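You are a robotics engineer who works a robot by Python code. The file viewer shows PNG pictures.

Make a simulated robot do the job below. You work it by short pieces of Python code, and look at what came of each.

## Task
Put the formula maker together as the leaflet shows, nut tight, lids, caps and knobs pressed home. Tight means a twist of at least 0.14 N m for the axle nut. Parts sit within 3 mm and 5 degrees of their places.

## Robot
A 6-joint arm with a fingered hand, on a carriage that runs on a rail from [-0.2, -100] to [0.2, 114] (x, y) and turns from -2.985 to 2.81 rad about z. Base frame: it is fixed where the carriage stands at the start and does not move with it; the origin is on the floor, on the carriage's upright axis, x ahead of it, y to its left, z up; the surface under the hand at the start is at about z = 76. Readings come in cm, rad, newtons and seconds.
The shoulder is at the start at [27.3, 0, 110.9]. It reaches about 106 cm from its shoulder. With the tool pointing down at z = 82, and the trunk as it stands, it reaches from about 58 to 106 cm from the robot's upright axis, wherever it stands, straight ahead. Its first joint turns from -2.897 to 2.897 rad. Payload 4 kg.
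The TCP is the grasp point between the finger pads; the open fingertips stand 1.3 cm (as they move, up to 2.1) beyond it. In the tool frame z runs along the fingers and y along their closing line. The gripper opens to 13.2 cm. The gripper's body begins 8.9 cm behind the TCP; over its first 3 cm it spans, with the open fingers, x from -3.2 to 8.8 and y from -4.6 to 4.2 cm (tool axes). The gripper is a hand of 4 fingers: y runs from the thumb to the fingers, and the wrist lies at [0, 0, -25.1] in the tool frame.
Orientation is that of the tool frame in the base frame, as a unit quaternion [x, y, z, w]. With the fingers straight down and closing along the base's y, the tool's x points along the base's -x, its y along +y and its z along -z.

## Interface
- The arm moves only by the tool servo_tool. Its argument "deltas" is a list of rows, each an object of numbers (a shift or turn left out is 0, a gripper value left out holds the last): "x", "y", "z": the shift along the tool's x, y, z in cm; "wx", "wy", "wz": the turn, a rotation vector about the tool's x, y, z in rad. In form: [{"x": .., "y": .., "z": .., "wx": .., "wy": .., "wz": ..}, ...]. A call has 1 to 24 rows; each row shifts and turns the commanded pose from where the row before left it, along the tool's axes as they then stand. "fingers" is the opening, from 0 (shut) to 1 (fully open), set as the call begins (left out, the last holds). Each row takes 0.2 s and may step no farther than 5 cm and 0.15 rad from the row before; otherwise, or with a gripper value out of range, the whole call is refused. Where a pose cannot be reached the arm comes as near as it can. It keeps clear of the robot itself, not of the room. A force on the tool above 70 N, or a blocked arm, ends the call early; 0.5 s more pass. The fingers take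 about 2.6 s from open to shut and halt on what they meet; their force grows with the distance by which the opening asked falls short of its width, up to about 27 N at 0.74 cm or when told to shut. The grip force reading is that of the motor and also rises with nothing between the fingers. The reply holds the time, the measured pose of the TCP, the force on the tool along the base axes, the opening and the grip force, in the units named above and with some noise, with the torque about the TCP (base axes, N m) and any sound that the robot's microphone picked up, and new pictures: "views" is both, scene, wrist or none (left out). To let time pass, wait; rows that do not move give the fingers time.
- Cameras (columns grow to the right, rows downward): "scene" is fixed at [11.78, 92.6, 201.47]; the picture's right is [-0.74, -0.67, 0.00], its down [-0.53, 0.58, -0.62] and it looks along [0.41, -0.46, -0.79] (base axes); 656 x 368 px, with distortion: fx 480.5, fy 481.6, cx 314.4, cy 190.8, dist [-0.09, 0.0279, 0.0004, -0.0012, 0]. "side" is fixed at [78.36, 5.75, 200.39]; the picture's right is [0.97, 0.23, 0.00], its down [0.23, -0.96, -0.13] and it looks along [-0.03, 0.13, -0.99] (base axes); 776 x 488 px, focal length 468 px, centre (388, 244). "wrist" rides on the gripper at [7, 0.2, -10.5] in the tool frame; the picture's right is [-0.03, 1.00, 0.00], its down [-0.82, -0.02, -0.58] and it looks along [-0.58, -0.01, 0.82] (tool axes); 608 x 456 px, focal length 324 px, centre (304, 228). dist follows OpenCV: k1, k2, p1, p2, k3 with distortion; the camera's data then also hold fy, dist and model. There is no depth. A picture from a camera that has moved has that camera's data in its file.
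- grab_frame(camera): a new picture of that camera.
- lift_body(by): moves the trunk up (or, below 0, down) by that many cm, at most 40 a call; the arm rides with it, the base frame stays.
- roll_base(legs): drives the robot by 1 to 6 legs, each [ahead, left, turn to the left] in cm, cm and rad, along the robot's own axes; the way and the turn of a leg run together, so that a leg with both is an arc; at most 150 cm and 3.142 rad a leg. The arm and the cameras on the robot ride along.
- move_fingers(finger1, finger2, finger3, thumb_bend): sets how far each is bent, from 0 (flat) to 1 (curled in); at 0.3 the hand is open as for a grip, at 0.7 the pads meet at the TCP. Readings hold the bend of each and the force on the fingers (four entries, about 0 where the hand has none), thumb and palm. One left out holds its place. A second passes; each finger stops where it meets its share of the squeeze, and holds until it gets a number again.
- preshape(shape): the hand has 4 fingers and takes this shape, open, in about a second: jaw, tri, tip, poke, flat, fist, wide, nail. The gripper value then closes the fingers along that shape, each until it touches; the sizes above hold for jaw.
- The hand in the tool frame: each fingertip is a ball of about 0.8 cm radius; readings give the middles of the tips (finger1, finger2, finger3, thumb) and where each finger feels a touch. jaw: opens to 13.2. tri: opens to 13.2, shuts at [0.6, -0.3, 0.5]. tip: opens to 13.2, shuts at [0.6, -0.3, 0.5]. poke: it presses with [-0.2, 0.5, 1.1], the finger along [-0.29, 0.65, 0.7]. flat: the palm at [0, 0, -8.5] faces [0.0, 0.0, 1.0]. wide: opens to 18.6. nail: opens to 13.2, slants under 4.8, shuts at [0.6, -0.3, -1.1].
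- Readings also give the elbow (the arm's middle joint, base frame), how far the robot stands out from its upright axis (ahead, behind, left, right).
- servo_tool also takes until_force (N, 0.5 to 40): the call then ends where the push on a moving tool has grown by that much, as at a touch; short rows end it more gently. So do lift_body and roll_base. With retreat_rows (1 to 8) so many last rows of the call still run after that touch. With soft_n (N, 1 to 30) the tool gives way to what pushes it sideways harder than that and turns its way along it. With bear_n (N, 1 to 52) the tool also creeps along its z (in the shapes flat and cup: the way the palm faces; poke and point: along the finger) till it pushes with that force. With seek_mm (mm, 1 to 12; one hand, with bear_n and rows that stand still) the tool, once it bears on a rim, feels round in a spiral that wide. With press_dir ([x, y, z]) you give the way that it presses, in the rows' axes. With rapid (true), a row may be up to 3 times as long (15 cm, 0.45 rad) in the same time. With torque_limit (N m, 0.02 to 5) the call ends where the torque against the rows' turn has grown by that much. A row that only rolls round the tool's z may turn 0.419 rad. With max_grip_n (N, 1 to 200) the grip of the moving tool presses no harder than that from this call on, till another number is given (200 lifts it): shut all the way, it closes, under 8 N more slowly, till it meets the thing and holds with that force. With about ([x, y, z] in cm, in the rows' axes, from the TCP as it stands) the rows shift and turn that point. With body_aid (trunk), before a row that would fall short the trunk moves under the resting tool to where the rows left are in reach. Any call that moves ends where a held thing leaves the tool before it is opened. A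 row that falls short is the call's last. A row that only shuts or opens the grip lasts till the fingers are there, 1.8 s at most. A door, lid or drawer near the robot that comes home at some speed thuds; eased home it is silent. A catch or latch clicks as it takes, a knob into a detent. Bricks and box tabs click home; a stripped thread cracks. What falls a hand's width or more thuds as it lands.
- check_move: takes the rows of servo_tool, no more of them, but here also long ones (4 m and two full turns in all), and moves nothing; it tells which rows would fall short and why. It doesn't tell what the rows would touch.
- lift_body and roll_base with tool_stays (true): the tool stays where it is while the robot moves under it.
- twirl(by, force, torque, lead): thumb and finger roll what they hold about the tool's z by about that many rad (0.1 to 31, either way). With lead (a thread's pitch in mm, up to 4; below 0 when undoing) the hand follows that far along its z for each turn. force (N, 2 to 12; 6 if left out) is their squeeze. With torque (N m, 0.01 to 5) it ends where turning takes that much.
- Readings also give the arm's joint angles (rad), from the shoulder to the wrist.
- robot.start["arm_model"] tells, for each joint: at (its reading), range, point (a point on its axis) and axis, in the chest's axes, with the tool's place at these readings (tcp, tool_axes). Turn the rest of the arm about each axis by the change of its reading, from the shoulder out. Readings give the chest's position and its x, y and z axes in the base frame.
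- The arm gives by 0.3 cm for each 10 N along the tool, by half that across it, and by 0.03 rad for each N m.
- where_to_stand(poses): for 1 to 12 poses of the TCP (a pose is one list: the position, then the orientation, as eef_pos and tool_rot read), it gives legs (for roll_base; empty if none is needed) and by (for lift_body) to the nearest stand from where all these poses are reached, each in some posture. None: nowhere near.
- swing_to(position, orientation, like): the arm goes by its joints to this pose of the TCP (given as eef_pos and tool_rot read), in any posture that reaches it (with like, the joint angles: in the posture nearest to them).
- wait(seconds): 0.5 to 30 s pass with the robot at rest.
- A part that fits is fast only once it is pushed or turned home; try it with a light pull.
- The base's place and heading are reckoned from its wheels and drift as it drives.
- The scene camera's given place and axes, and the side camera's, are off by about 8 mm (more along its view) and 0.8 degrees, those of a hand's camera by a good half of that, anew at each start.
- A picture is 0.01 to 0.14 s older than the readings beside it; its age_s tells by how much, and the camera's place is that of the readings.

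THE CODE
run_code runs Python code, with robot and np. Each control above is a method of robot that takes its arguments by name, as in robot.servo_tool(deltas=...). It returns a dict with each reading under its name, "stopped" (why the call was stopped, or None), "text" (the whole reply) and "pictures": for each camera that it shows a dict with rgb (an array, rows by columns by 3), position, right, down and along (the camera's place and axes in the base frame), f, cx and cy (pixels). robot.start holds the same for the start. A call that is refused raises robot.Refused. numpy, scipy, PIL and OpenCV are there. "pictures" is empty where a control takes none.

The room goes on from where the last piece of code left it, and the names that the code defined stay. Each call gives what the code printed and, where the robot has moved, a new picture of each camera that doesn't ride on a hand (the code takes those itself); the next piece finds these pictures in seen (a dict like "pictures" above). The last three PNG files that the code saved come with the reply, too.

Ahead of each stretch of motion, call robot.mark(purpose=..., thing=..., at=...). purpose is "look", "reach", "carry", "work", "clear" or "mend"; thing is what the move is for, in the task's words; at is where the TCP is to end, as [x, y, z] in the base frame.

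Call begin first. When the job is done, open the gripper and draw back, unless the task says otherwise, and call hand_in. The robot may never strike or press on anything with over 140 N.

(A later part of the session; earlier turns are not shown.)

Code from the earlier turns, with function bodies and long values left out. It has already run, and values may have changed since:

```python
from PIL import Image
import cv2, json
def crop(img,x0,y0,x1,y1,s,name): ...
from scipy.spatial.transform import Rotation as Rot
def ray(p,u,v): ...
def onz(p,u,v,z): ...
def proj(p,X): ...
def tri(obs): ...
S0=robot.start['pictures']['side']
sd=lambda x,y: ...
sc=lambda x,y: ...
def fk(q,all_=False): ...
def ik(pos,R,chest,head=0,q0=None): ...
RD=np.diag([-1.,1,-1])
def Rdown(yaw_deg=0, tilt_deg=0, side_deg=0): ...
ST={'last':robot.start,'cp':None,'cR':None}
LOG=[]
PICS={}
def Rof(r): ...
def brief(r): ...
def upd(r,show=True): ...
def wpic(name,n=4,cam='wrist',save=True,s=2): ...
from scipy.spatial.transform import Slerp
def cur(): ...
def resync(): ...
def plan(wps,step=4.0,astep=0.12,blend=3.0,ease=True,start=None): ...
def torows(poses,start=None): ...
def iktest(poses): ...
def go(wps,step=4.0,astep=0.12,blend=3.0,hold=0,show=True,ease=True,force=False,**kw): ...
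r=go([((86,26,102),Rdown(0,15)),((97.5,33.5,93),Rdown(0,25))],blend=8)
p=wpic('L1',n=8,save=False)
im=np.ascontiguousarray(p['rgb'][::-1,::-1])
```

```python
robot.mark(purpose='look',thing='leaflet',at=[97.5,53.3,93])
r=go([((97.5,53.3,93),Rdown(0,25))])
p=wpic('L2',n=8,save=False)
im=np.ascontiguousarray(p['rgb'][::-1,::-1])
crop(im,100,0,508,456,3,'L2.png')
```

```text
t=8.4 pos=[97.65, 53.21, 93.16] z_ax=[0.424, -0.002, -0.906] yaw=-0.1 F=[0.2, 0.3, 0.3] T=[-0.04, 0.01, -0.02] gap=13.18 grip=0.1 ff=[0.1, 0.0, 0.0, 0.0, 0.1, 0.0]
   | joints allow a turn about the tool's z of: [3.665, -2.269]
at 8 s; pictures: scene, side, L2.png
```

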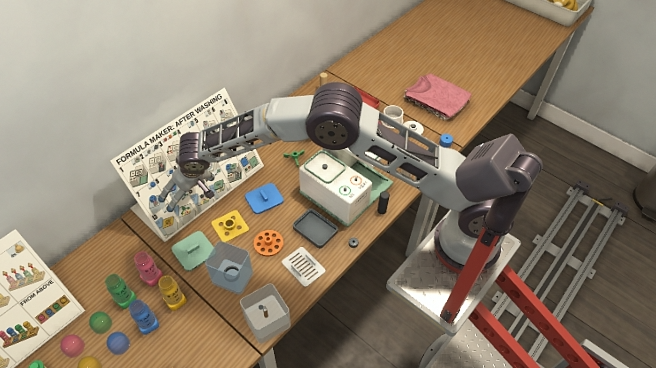

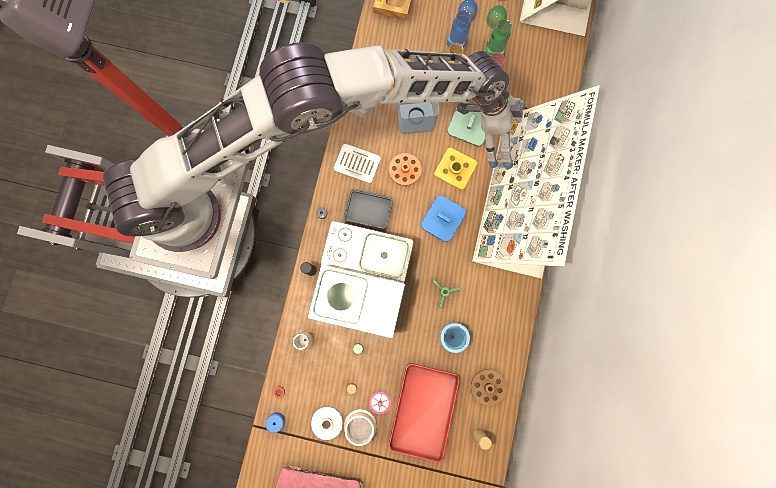

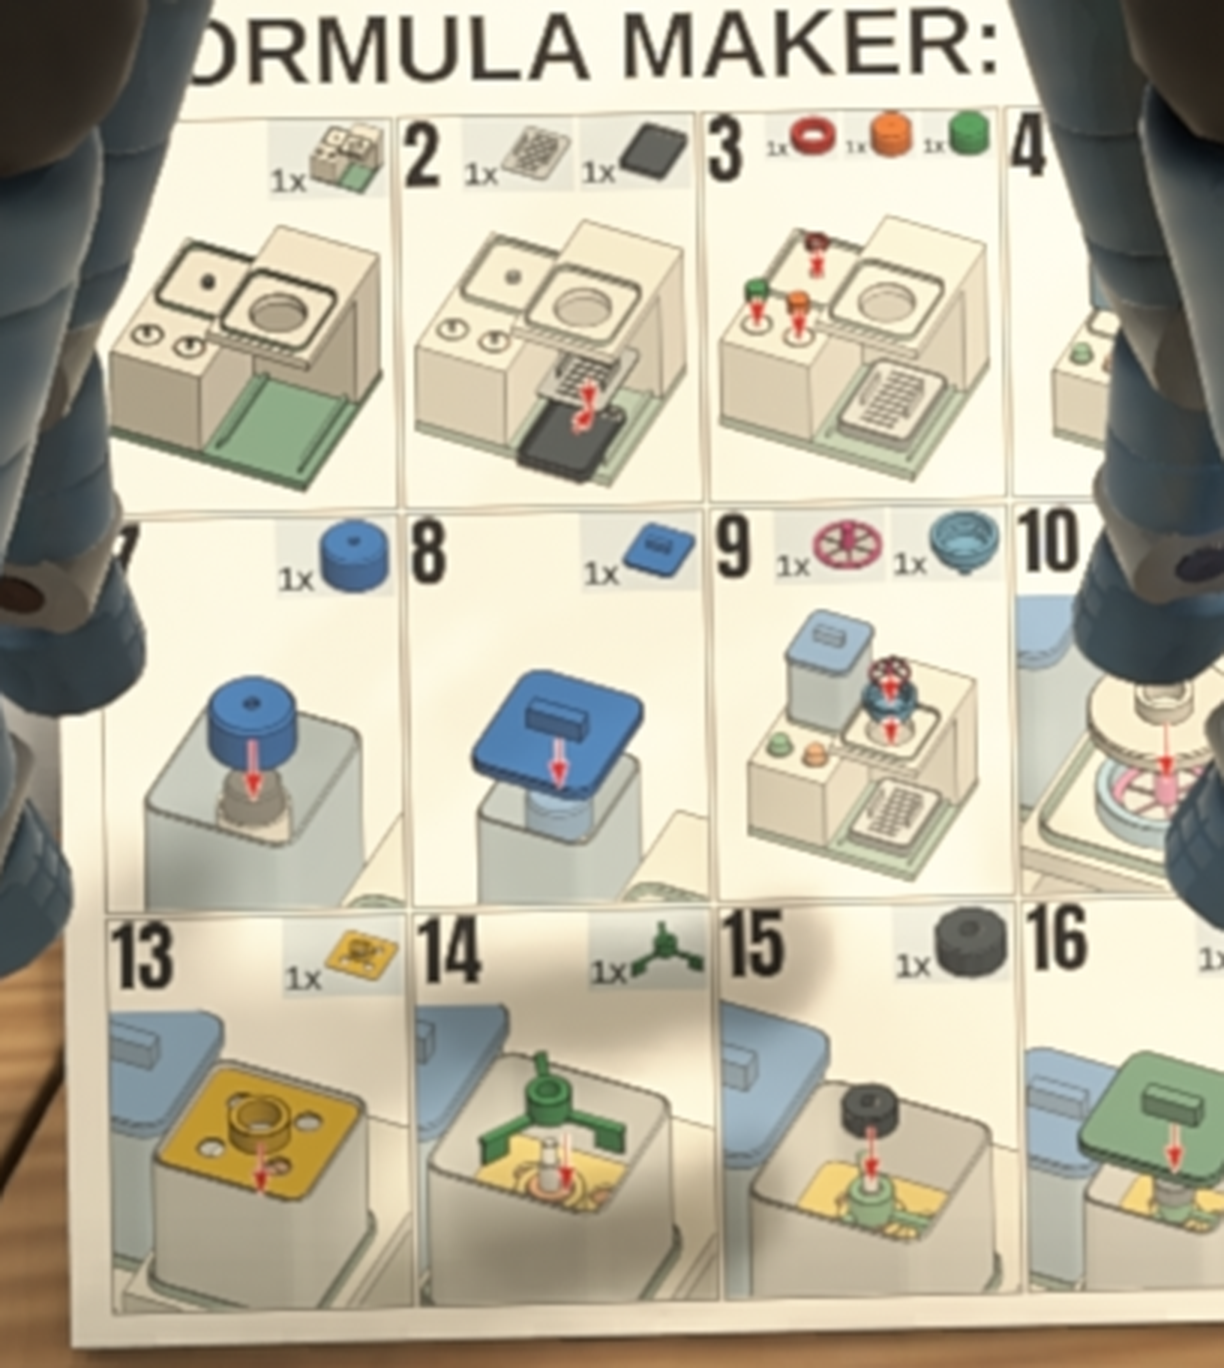

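```python
im2=np.ascontiguousarray(PICS['L2']['rgb'][::-1,::-1]); im1=np.ascontiguousarray(PICS['L1']['rgb'][::-1,::-1])
def sharp(im,a=1.2,s=1.0):
    g=cv2.GaussianBlur(im.astype(np.float32),(0,0),s); return np.clip(im+a*(im-g),0,255).astype(np.uint8)
crop(sharp(im2),230,30,440,172,7,'a.png')
crop(sharp(im1),135,165,450,310,5,'b.png')
crop(sharp(im2),130,295,440,440,5,'c.png')
```

```text
at 8 s; pictures: a.png, b.png, c.png
```

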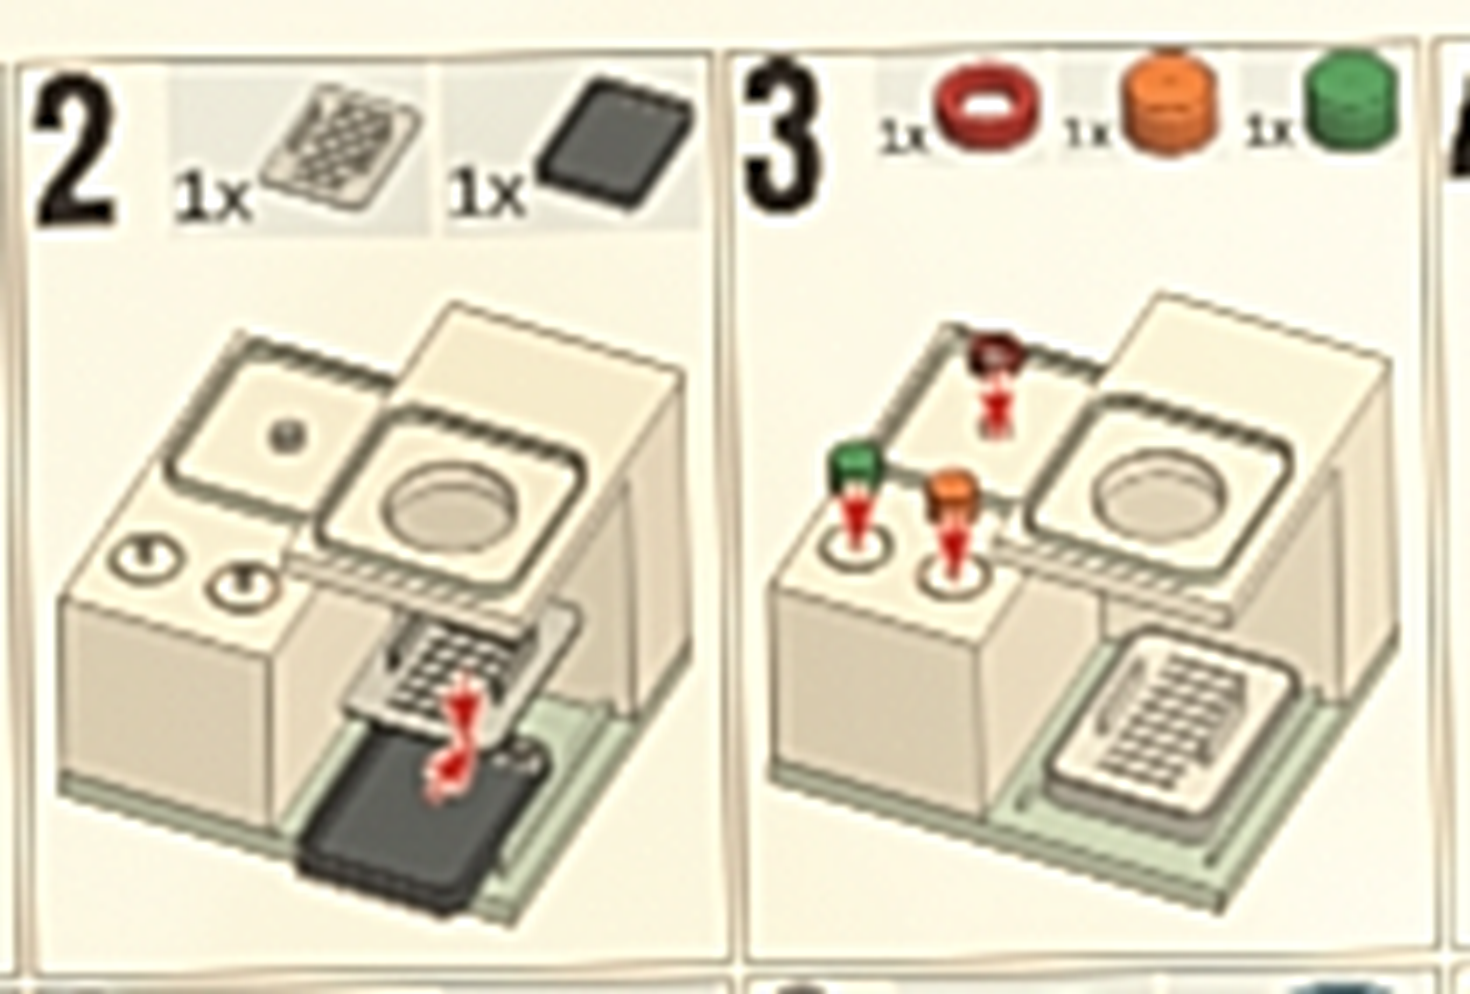

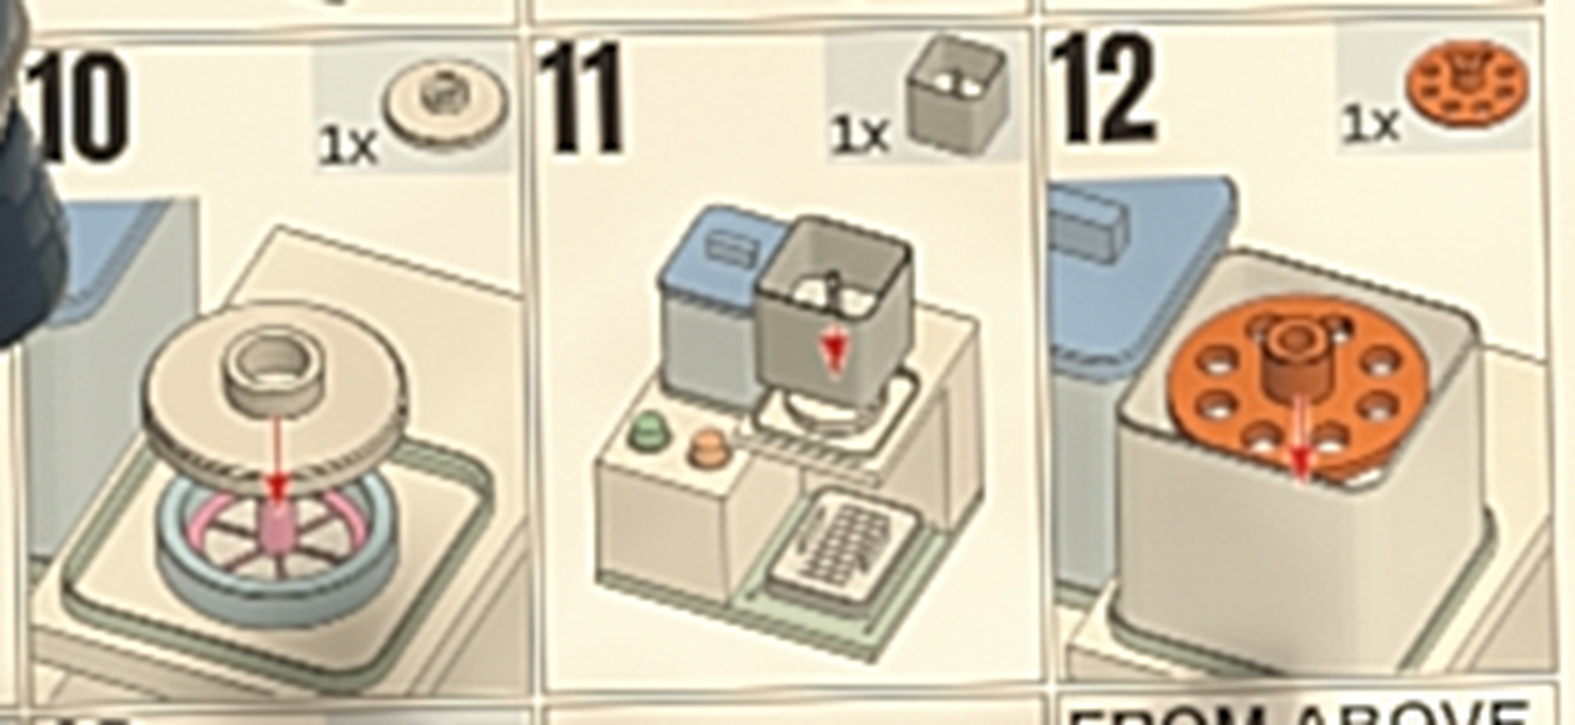

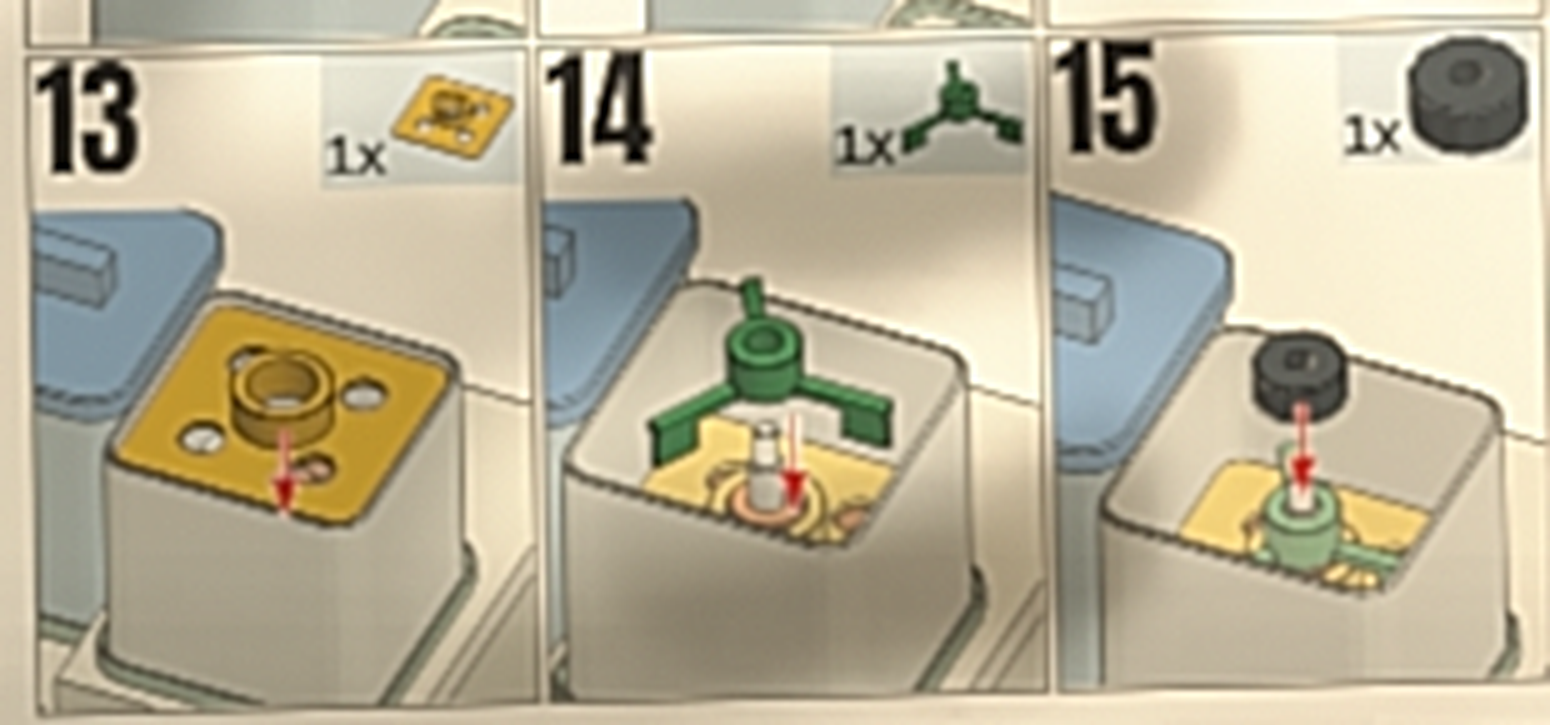

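```python
crop(sharp(im1,1.5,0.9),270,165,345,255,14,'a.png')
ps=wpic('S1',n=8,cam='side',save=False); pc=wpic('C1',n=8,cam='scene',save=False)
crop(sharp(S0['rgb'],0.6),325,50,500,240,7,'b.png')
crop(sharp(pc['rgb'],0.6),200,200,370,345,8,'c.png')
```

```text
at 8 s; pictures: a.png, b.png, c.png
```

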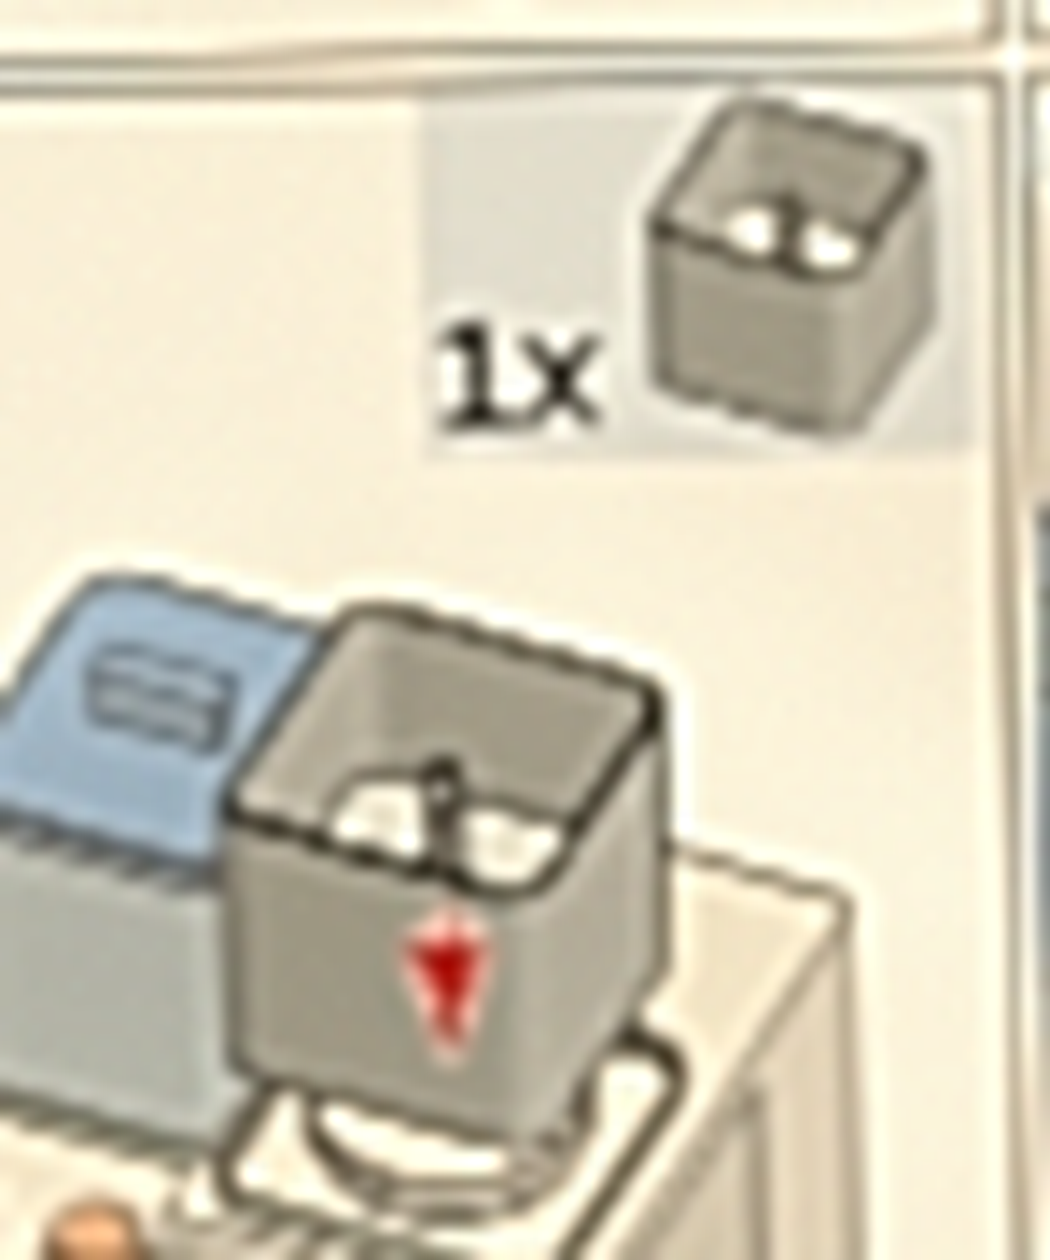

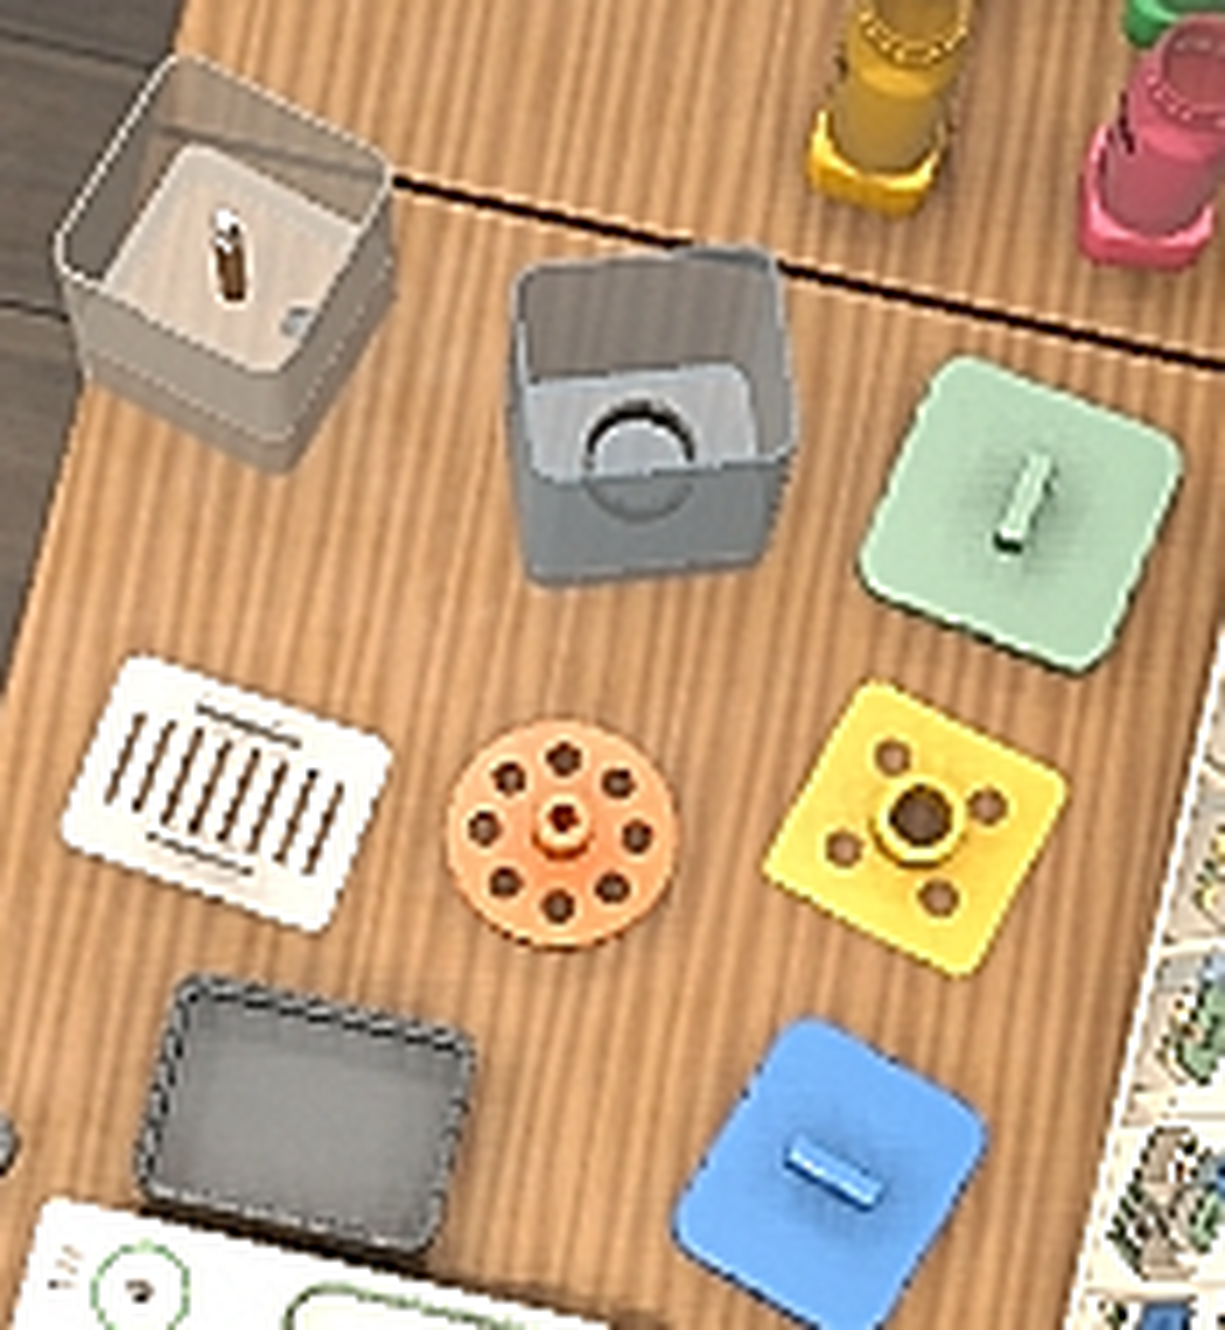

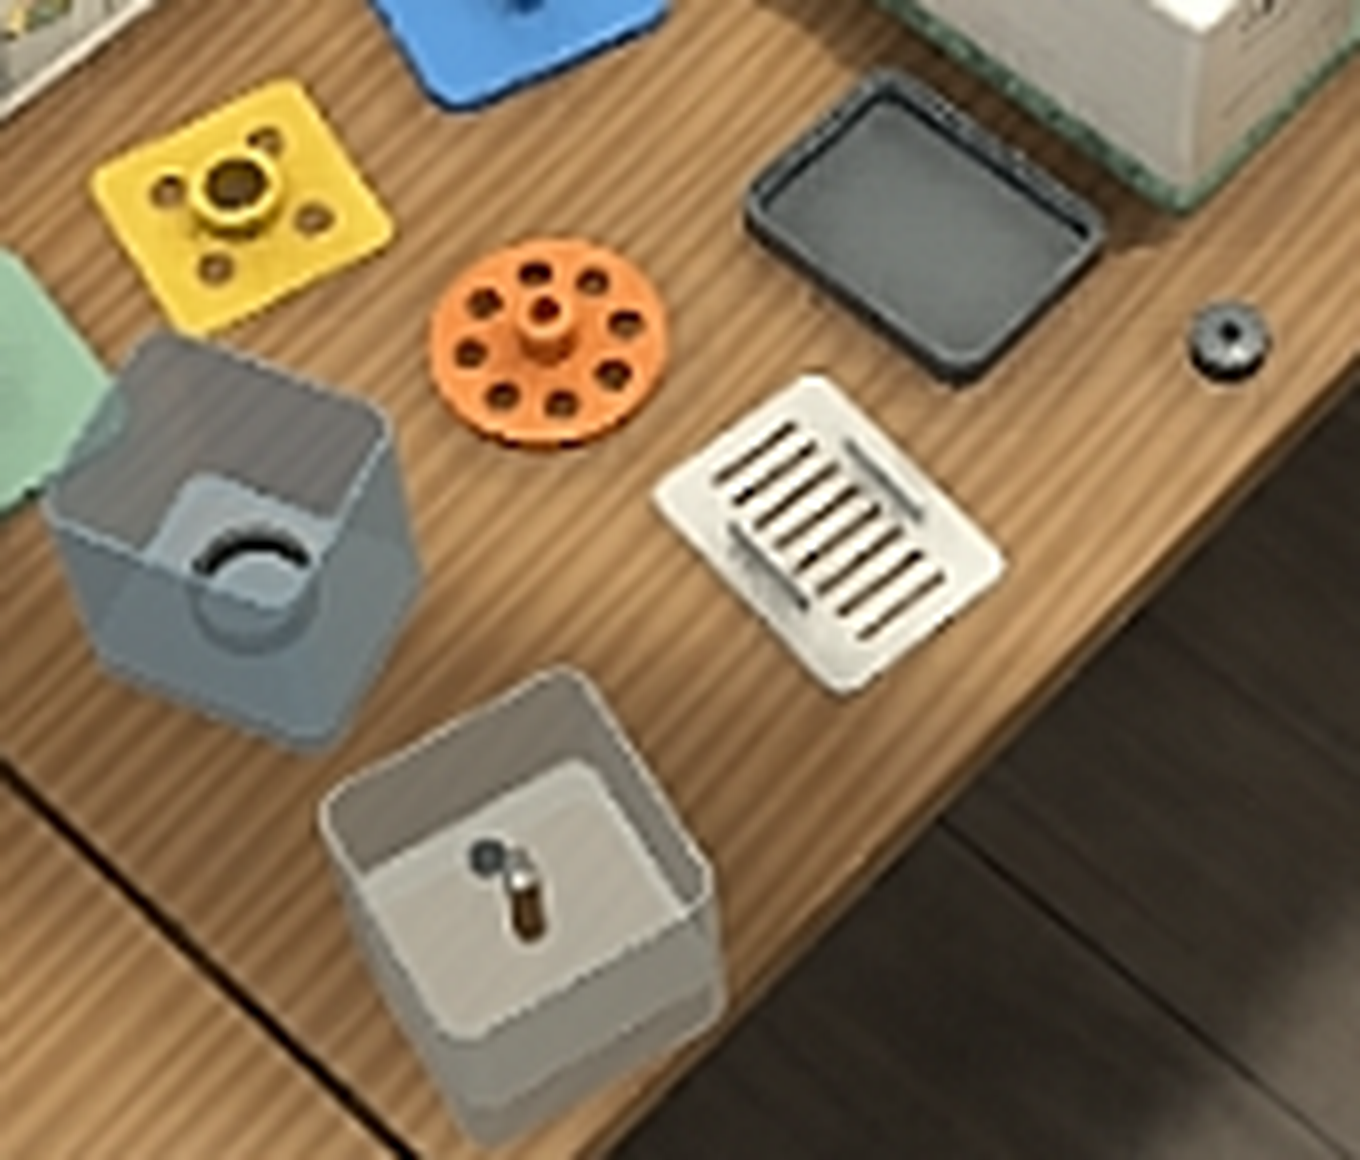

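```python
robot.mark(purpose='reach',thing='drip tray grate',at=[60,41.5,91])
r=go([((78,48,97),Rdown(-2,10)),((60,41.5,91),Rdown(-5,0))],blend=12,fingers=0.75)
print(r['fingertips'],r['bend'])
p=wpic('g1')
```

```text
t=11.2 pos=[59.84, 41.29, 91.14] z_ax=[0.002, -0.0, -1.0] yaw=-5.2 F=[0.2, -0.3, 0.1] T=[-0.02, -0.01, -0.03] gap=9.94 grip=0.1 ff=[0.0, 0.0, 0.1, 0.0, 0.0, 0.0]
   | joints allow a turn about the tool's z of: [3.84, -2.094]
[[1.73, 5.73, 0.53], [-1.81, 5.61, 0.53], [-1.82, -5.7, 0.61], [1.78, -5.76, 0.58]] [0.4, 0.4, 0.4, 0.41]
at 11 s; pictures: scene, side, g1.png
```

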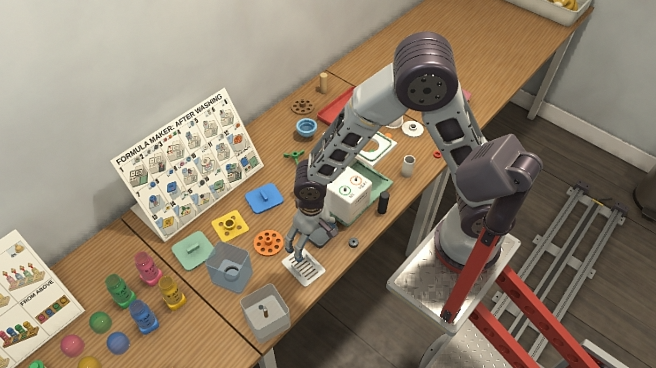

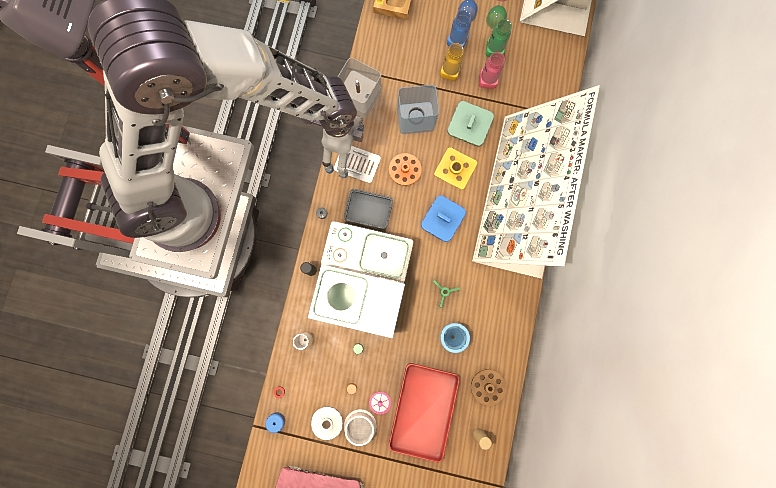

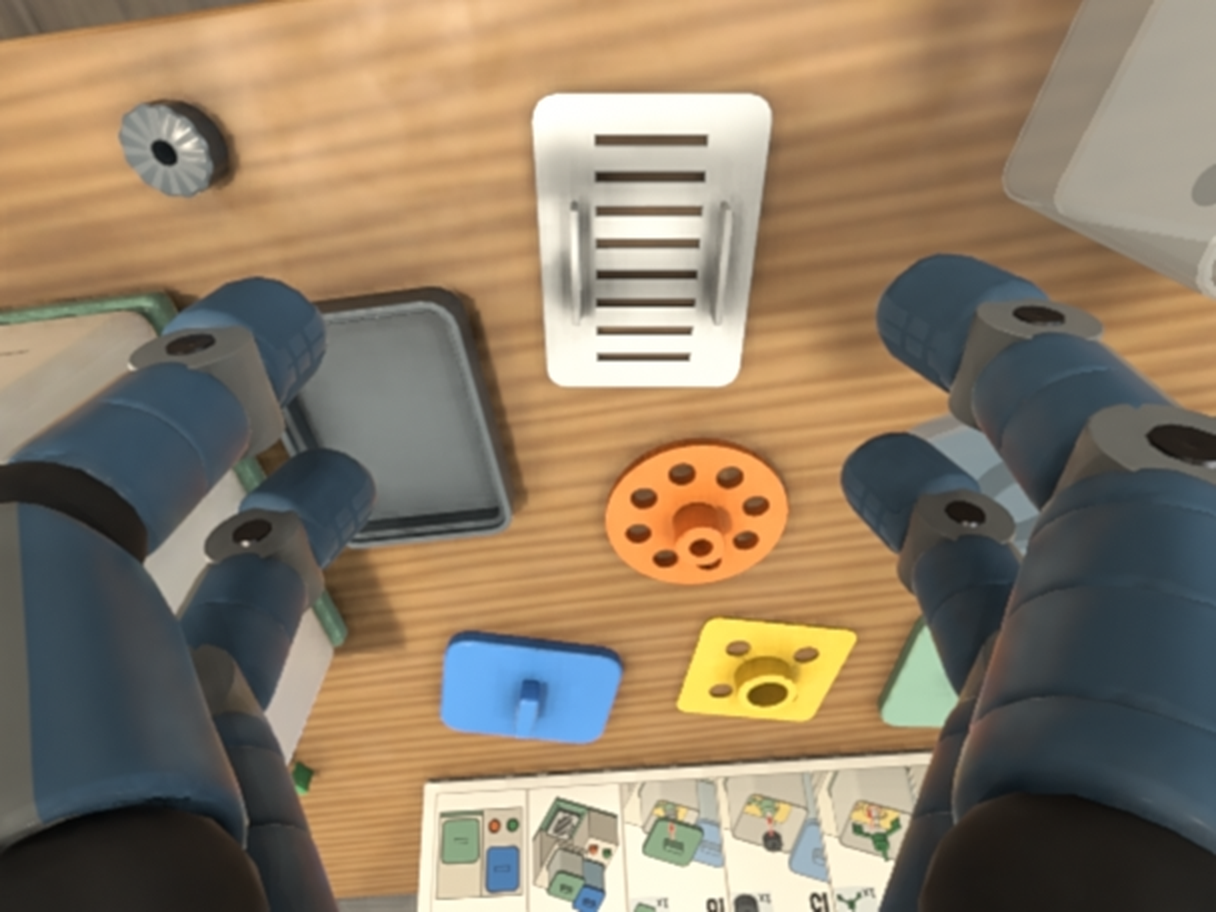

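```python
from PIL import ImageDraw
def ortho(p,cx,cy,z,half=6,ppc=70,name=None,grid=1.0,marks=(),hy=None):
    """top view, picture right=+y, down=+x (like the wrist camera)"""
    hy=hy or half
    n=int(2*half*ppc); m=int(2*hy*ppc)
    X,Y=np.meshgrid(cx-half+(np.arange(n)+.5)/ppc,cy-hy+(np.arange(m)+.5)/ppc,indexing='ij')
    uv=proj(p,np.stack([X.ravel(),Y.ravel(),np.full(X.size,z)],1)).reshape(n,m,2).astype(np.float32)+PO
    im=cv2.remap(p['rgb'],uv[...,0],uv[...,1],cv2.INTER_CUBIC)
    I=Image.fromarray(im); d=ImageDraw.Draw(I,'RGBA')
    if grid:
        for x in np.arange(np.ceil((cx-half)/grid)*grid,cx+half,grid):
            v=(x-cx+half)*ppc; d.line([(0,v),(m,v)],fill=(0,255,255,70)); d.text((2,v+1),f'{x:g}',fill=(255,0,0,255))
        for y in np.arange(np.ceil((cy-hy)/grid)*grid,cy+hy,grid):
            u=(y-cy+hy)*ppc; d.line([(u,0),(u,n)],fill=(0,255,255,70)); d.text((u+2,2),f'{y:g}',fill=(255,0,0,255))
    for mk in marks:
        mk=np.atleast_2d(mk); pts=[((a[1]-cy+hy)*ppc,(a[0]-cx+half)*ppc) for a in mk]
        for u,v in pts: d.ellipse([u-1.5,v-1.5,u+1.5,v+1.5],fill=(255,0,255,255))
    if name: I.save(name)
    return I
PO=np.float32(-0.5)   # continuous pixel coords -> array index
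def hcat(ims,name):
    W=sum(i.width for i in ims);H=max(i.height for i in ims); o=Image.new('RGB',(W,H)); x=0
    for i in ims: o.paste(i,(x,0)); x+=i.width
    o.save(name)
g1=PICS['g1']
hcat([ortho(g1,61,42,76.3,6,60),ortho(S0,61,42,76.3,6,60)],'a.png')
hcat([ortho(g1,67,30,77.4,6,60),ortho(PICS['w2'],67,30,77.4,6,60)],'b.png')
crop(sharp(g1['rgb'],0.5),130,30,400,290,5,'c.png')
print({a:b for a,b in g1.items() if a!='rgb'})
for k in ['w1','w2','L1','L2','g1']:
    p=PICS[k]; print(k,p['R'].T@(p['position']-p['tcp']), np.round(p['R'].T@p['along'],4).tolist(),np.round(p['R'].T@p['right'],4).tolist())
```

```text
{'position': array([ 52.76,  42.11, 101.57]), 'right': array([0.11, 0.99, 0.  ]), 'down': array([ 0.81, -0.09,  0.58]), 'along': array([ 0.58, -0.06, -0.81]), 'f': 324.5, 'cx': 304.0, 'cy': 228.0, 'age_s': 0.026, 'tcp': array([59.84, 41.29, 91.14]), 'R': array([[-1.  ,  0.09,  0.  ],
       [ 0.09,  1.  , -0.  ],
       [-0.  ,  0.  , -1.  ]]), 'q': [-0.66, 0.415, 0.0, 2.265, -0.005, 0.457, -0.817]}
w1 [  7.1    0.08 -10.48] [-0.5765, -0.0132, 0.8169] [-0.0257, 0.9997, -0.0021]
w2 [  6.97   0.07 -10.51] [-0.5772, -0.0132, 0.8165] [-0.0241, 0.9997, -0.0009]
L1 [  7.08   0.14 -10.55] [-0.5771, -0.0128, 0.8165] [-0.0249, 0.9997, -0.002]
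L2 [  7.14   0.25 -10.53] [-0.5764, -0.0144, 0.8169] [-0.0252, 0.9996, -0.0002]
g1 [  7.1    0.18 -10.44] [-0.5803, -0.0125, 0.8143] [-0.0231, 0.9998, -0.0011]
at 11 s; pictures: a.png, b.png, c.png
```

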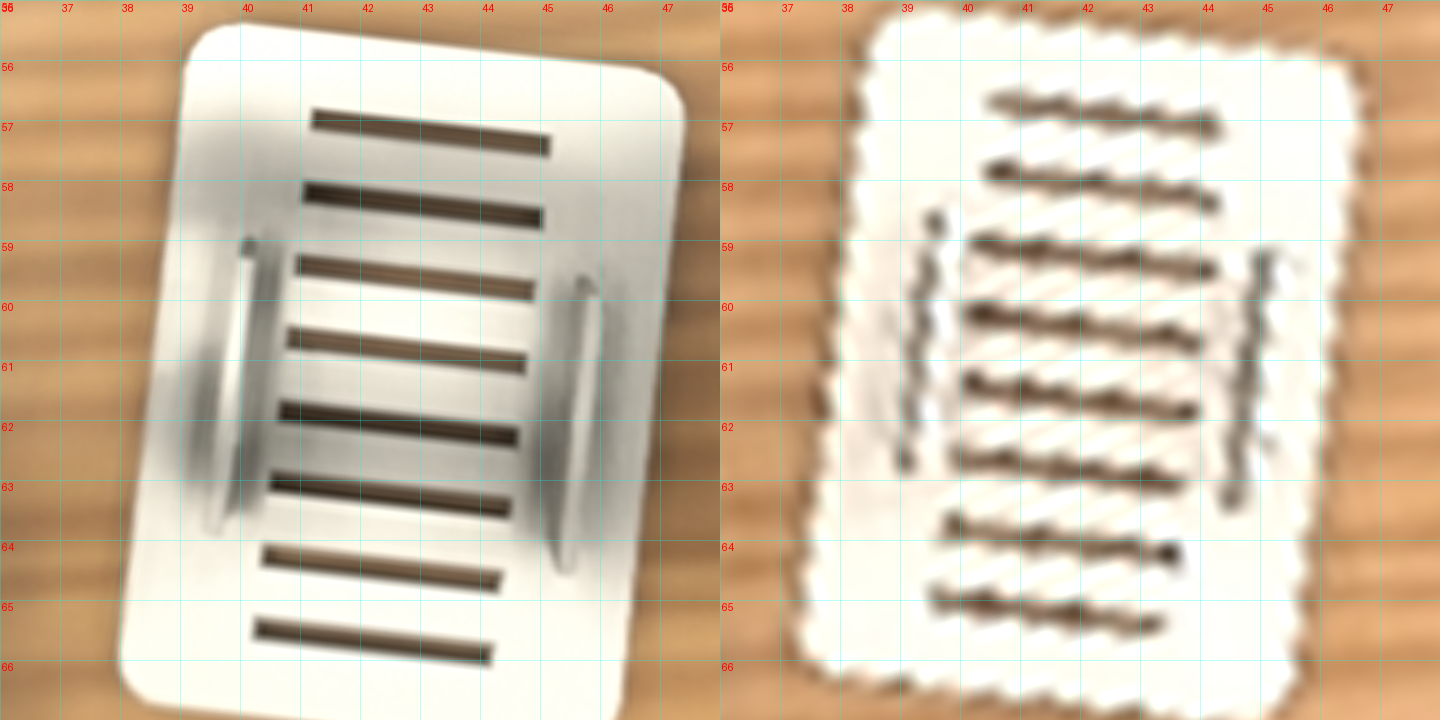

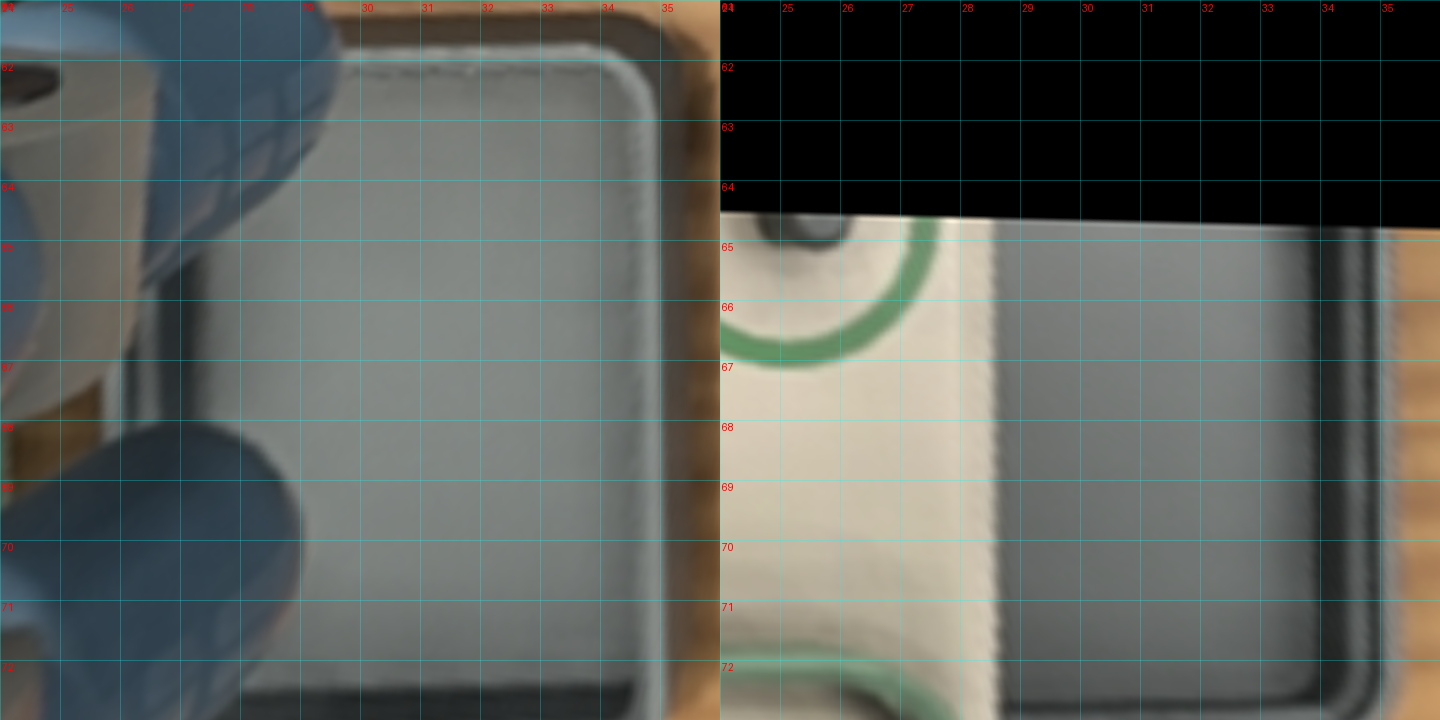

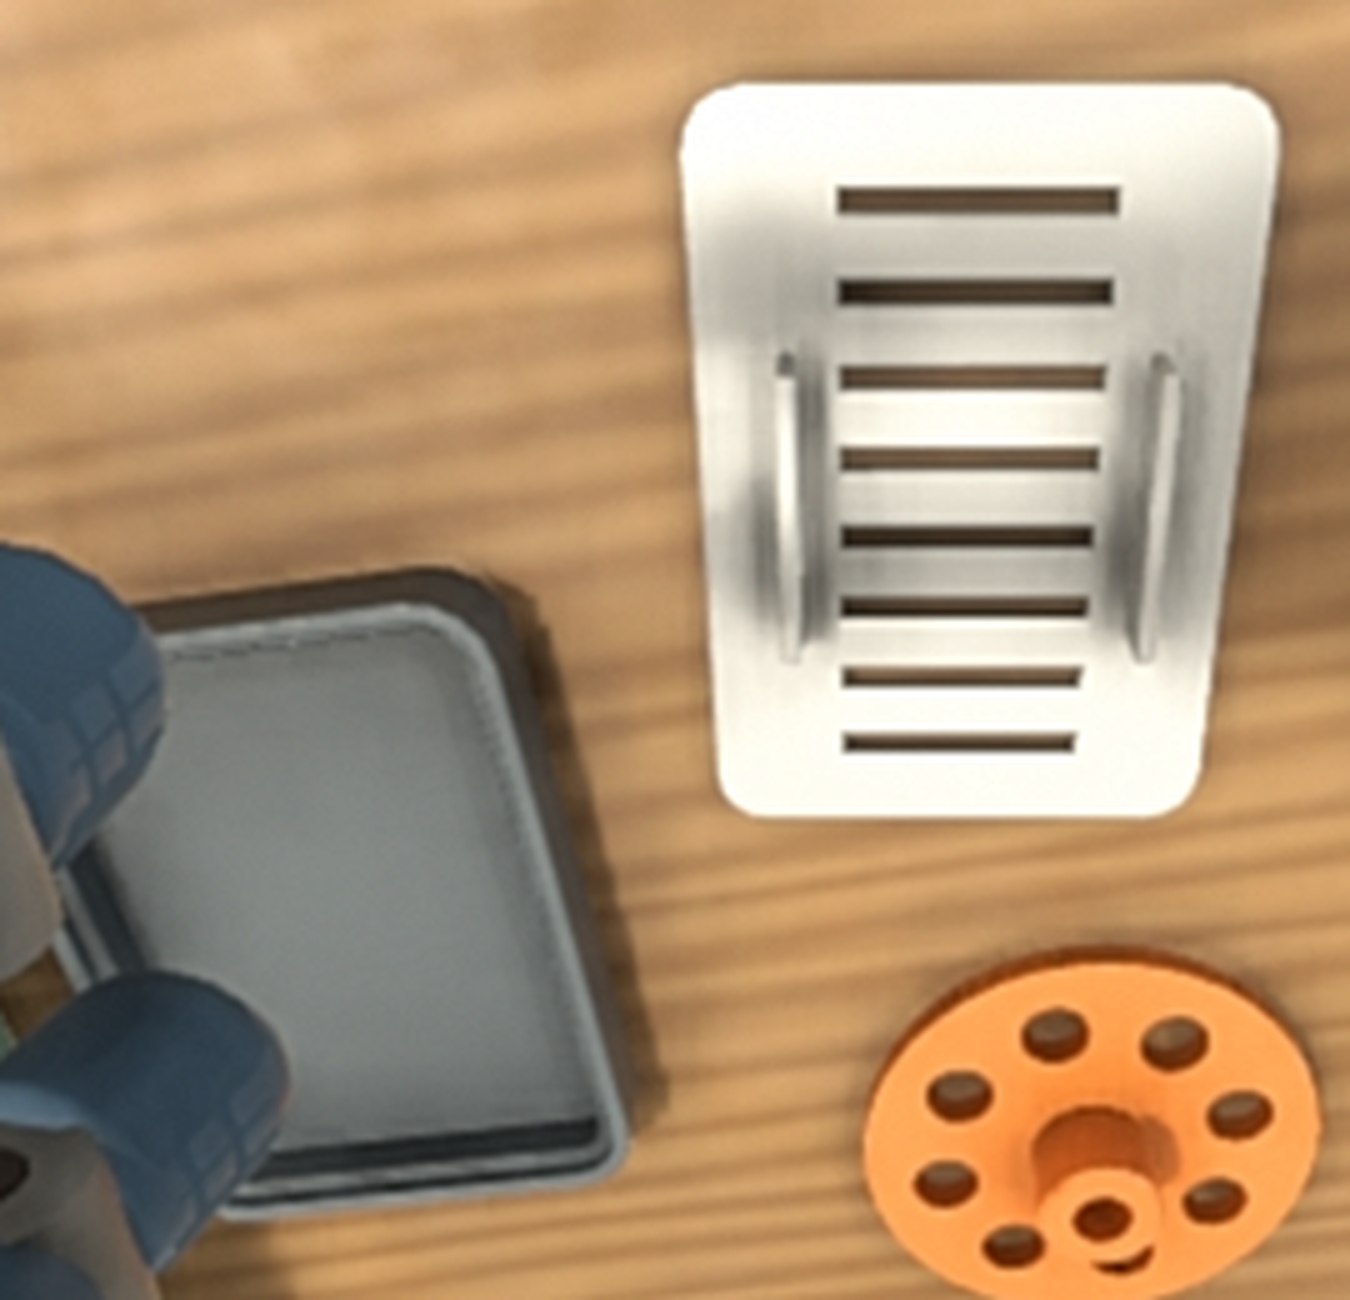

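```python
w1=PICS['w1']; w2=PICS['w2']; C1=PICS['C1']; S1=PICS['S1']
hcat([ortho(w1,68,5,77.0,11,40,hy=9),ortho(C1,66,7,77.0,11,40,hy=11)],'a.png')
hcat([ortho(w2,70,11,95.0,12,36,hy=13),ortho(S1,70,11,95.0,12,36,hy=13)],'b.png')
crop(sharp(C1['rgb'],0.6),290,105,425,255,9,'c.png')
```

```text
at 11 s; pictures: a.png, b.png, c.png
```

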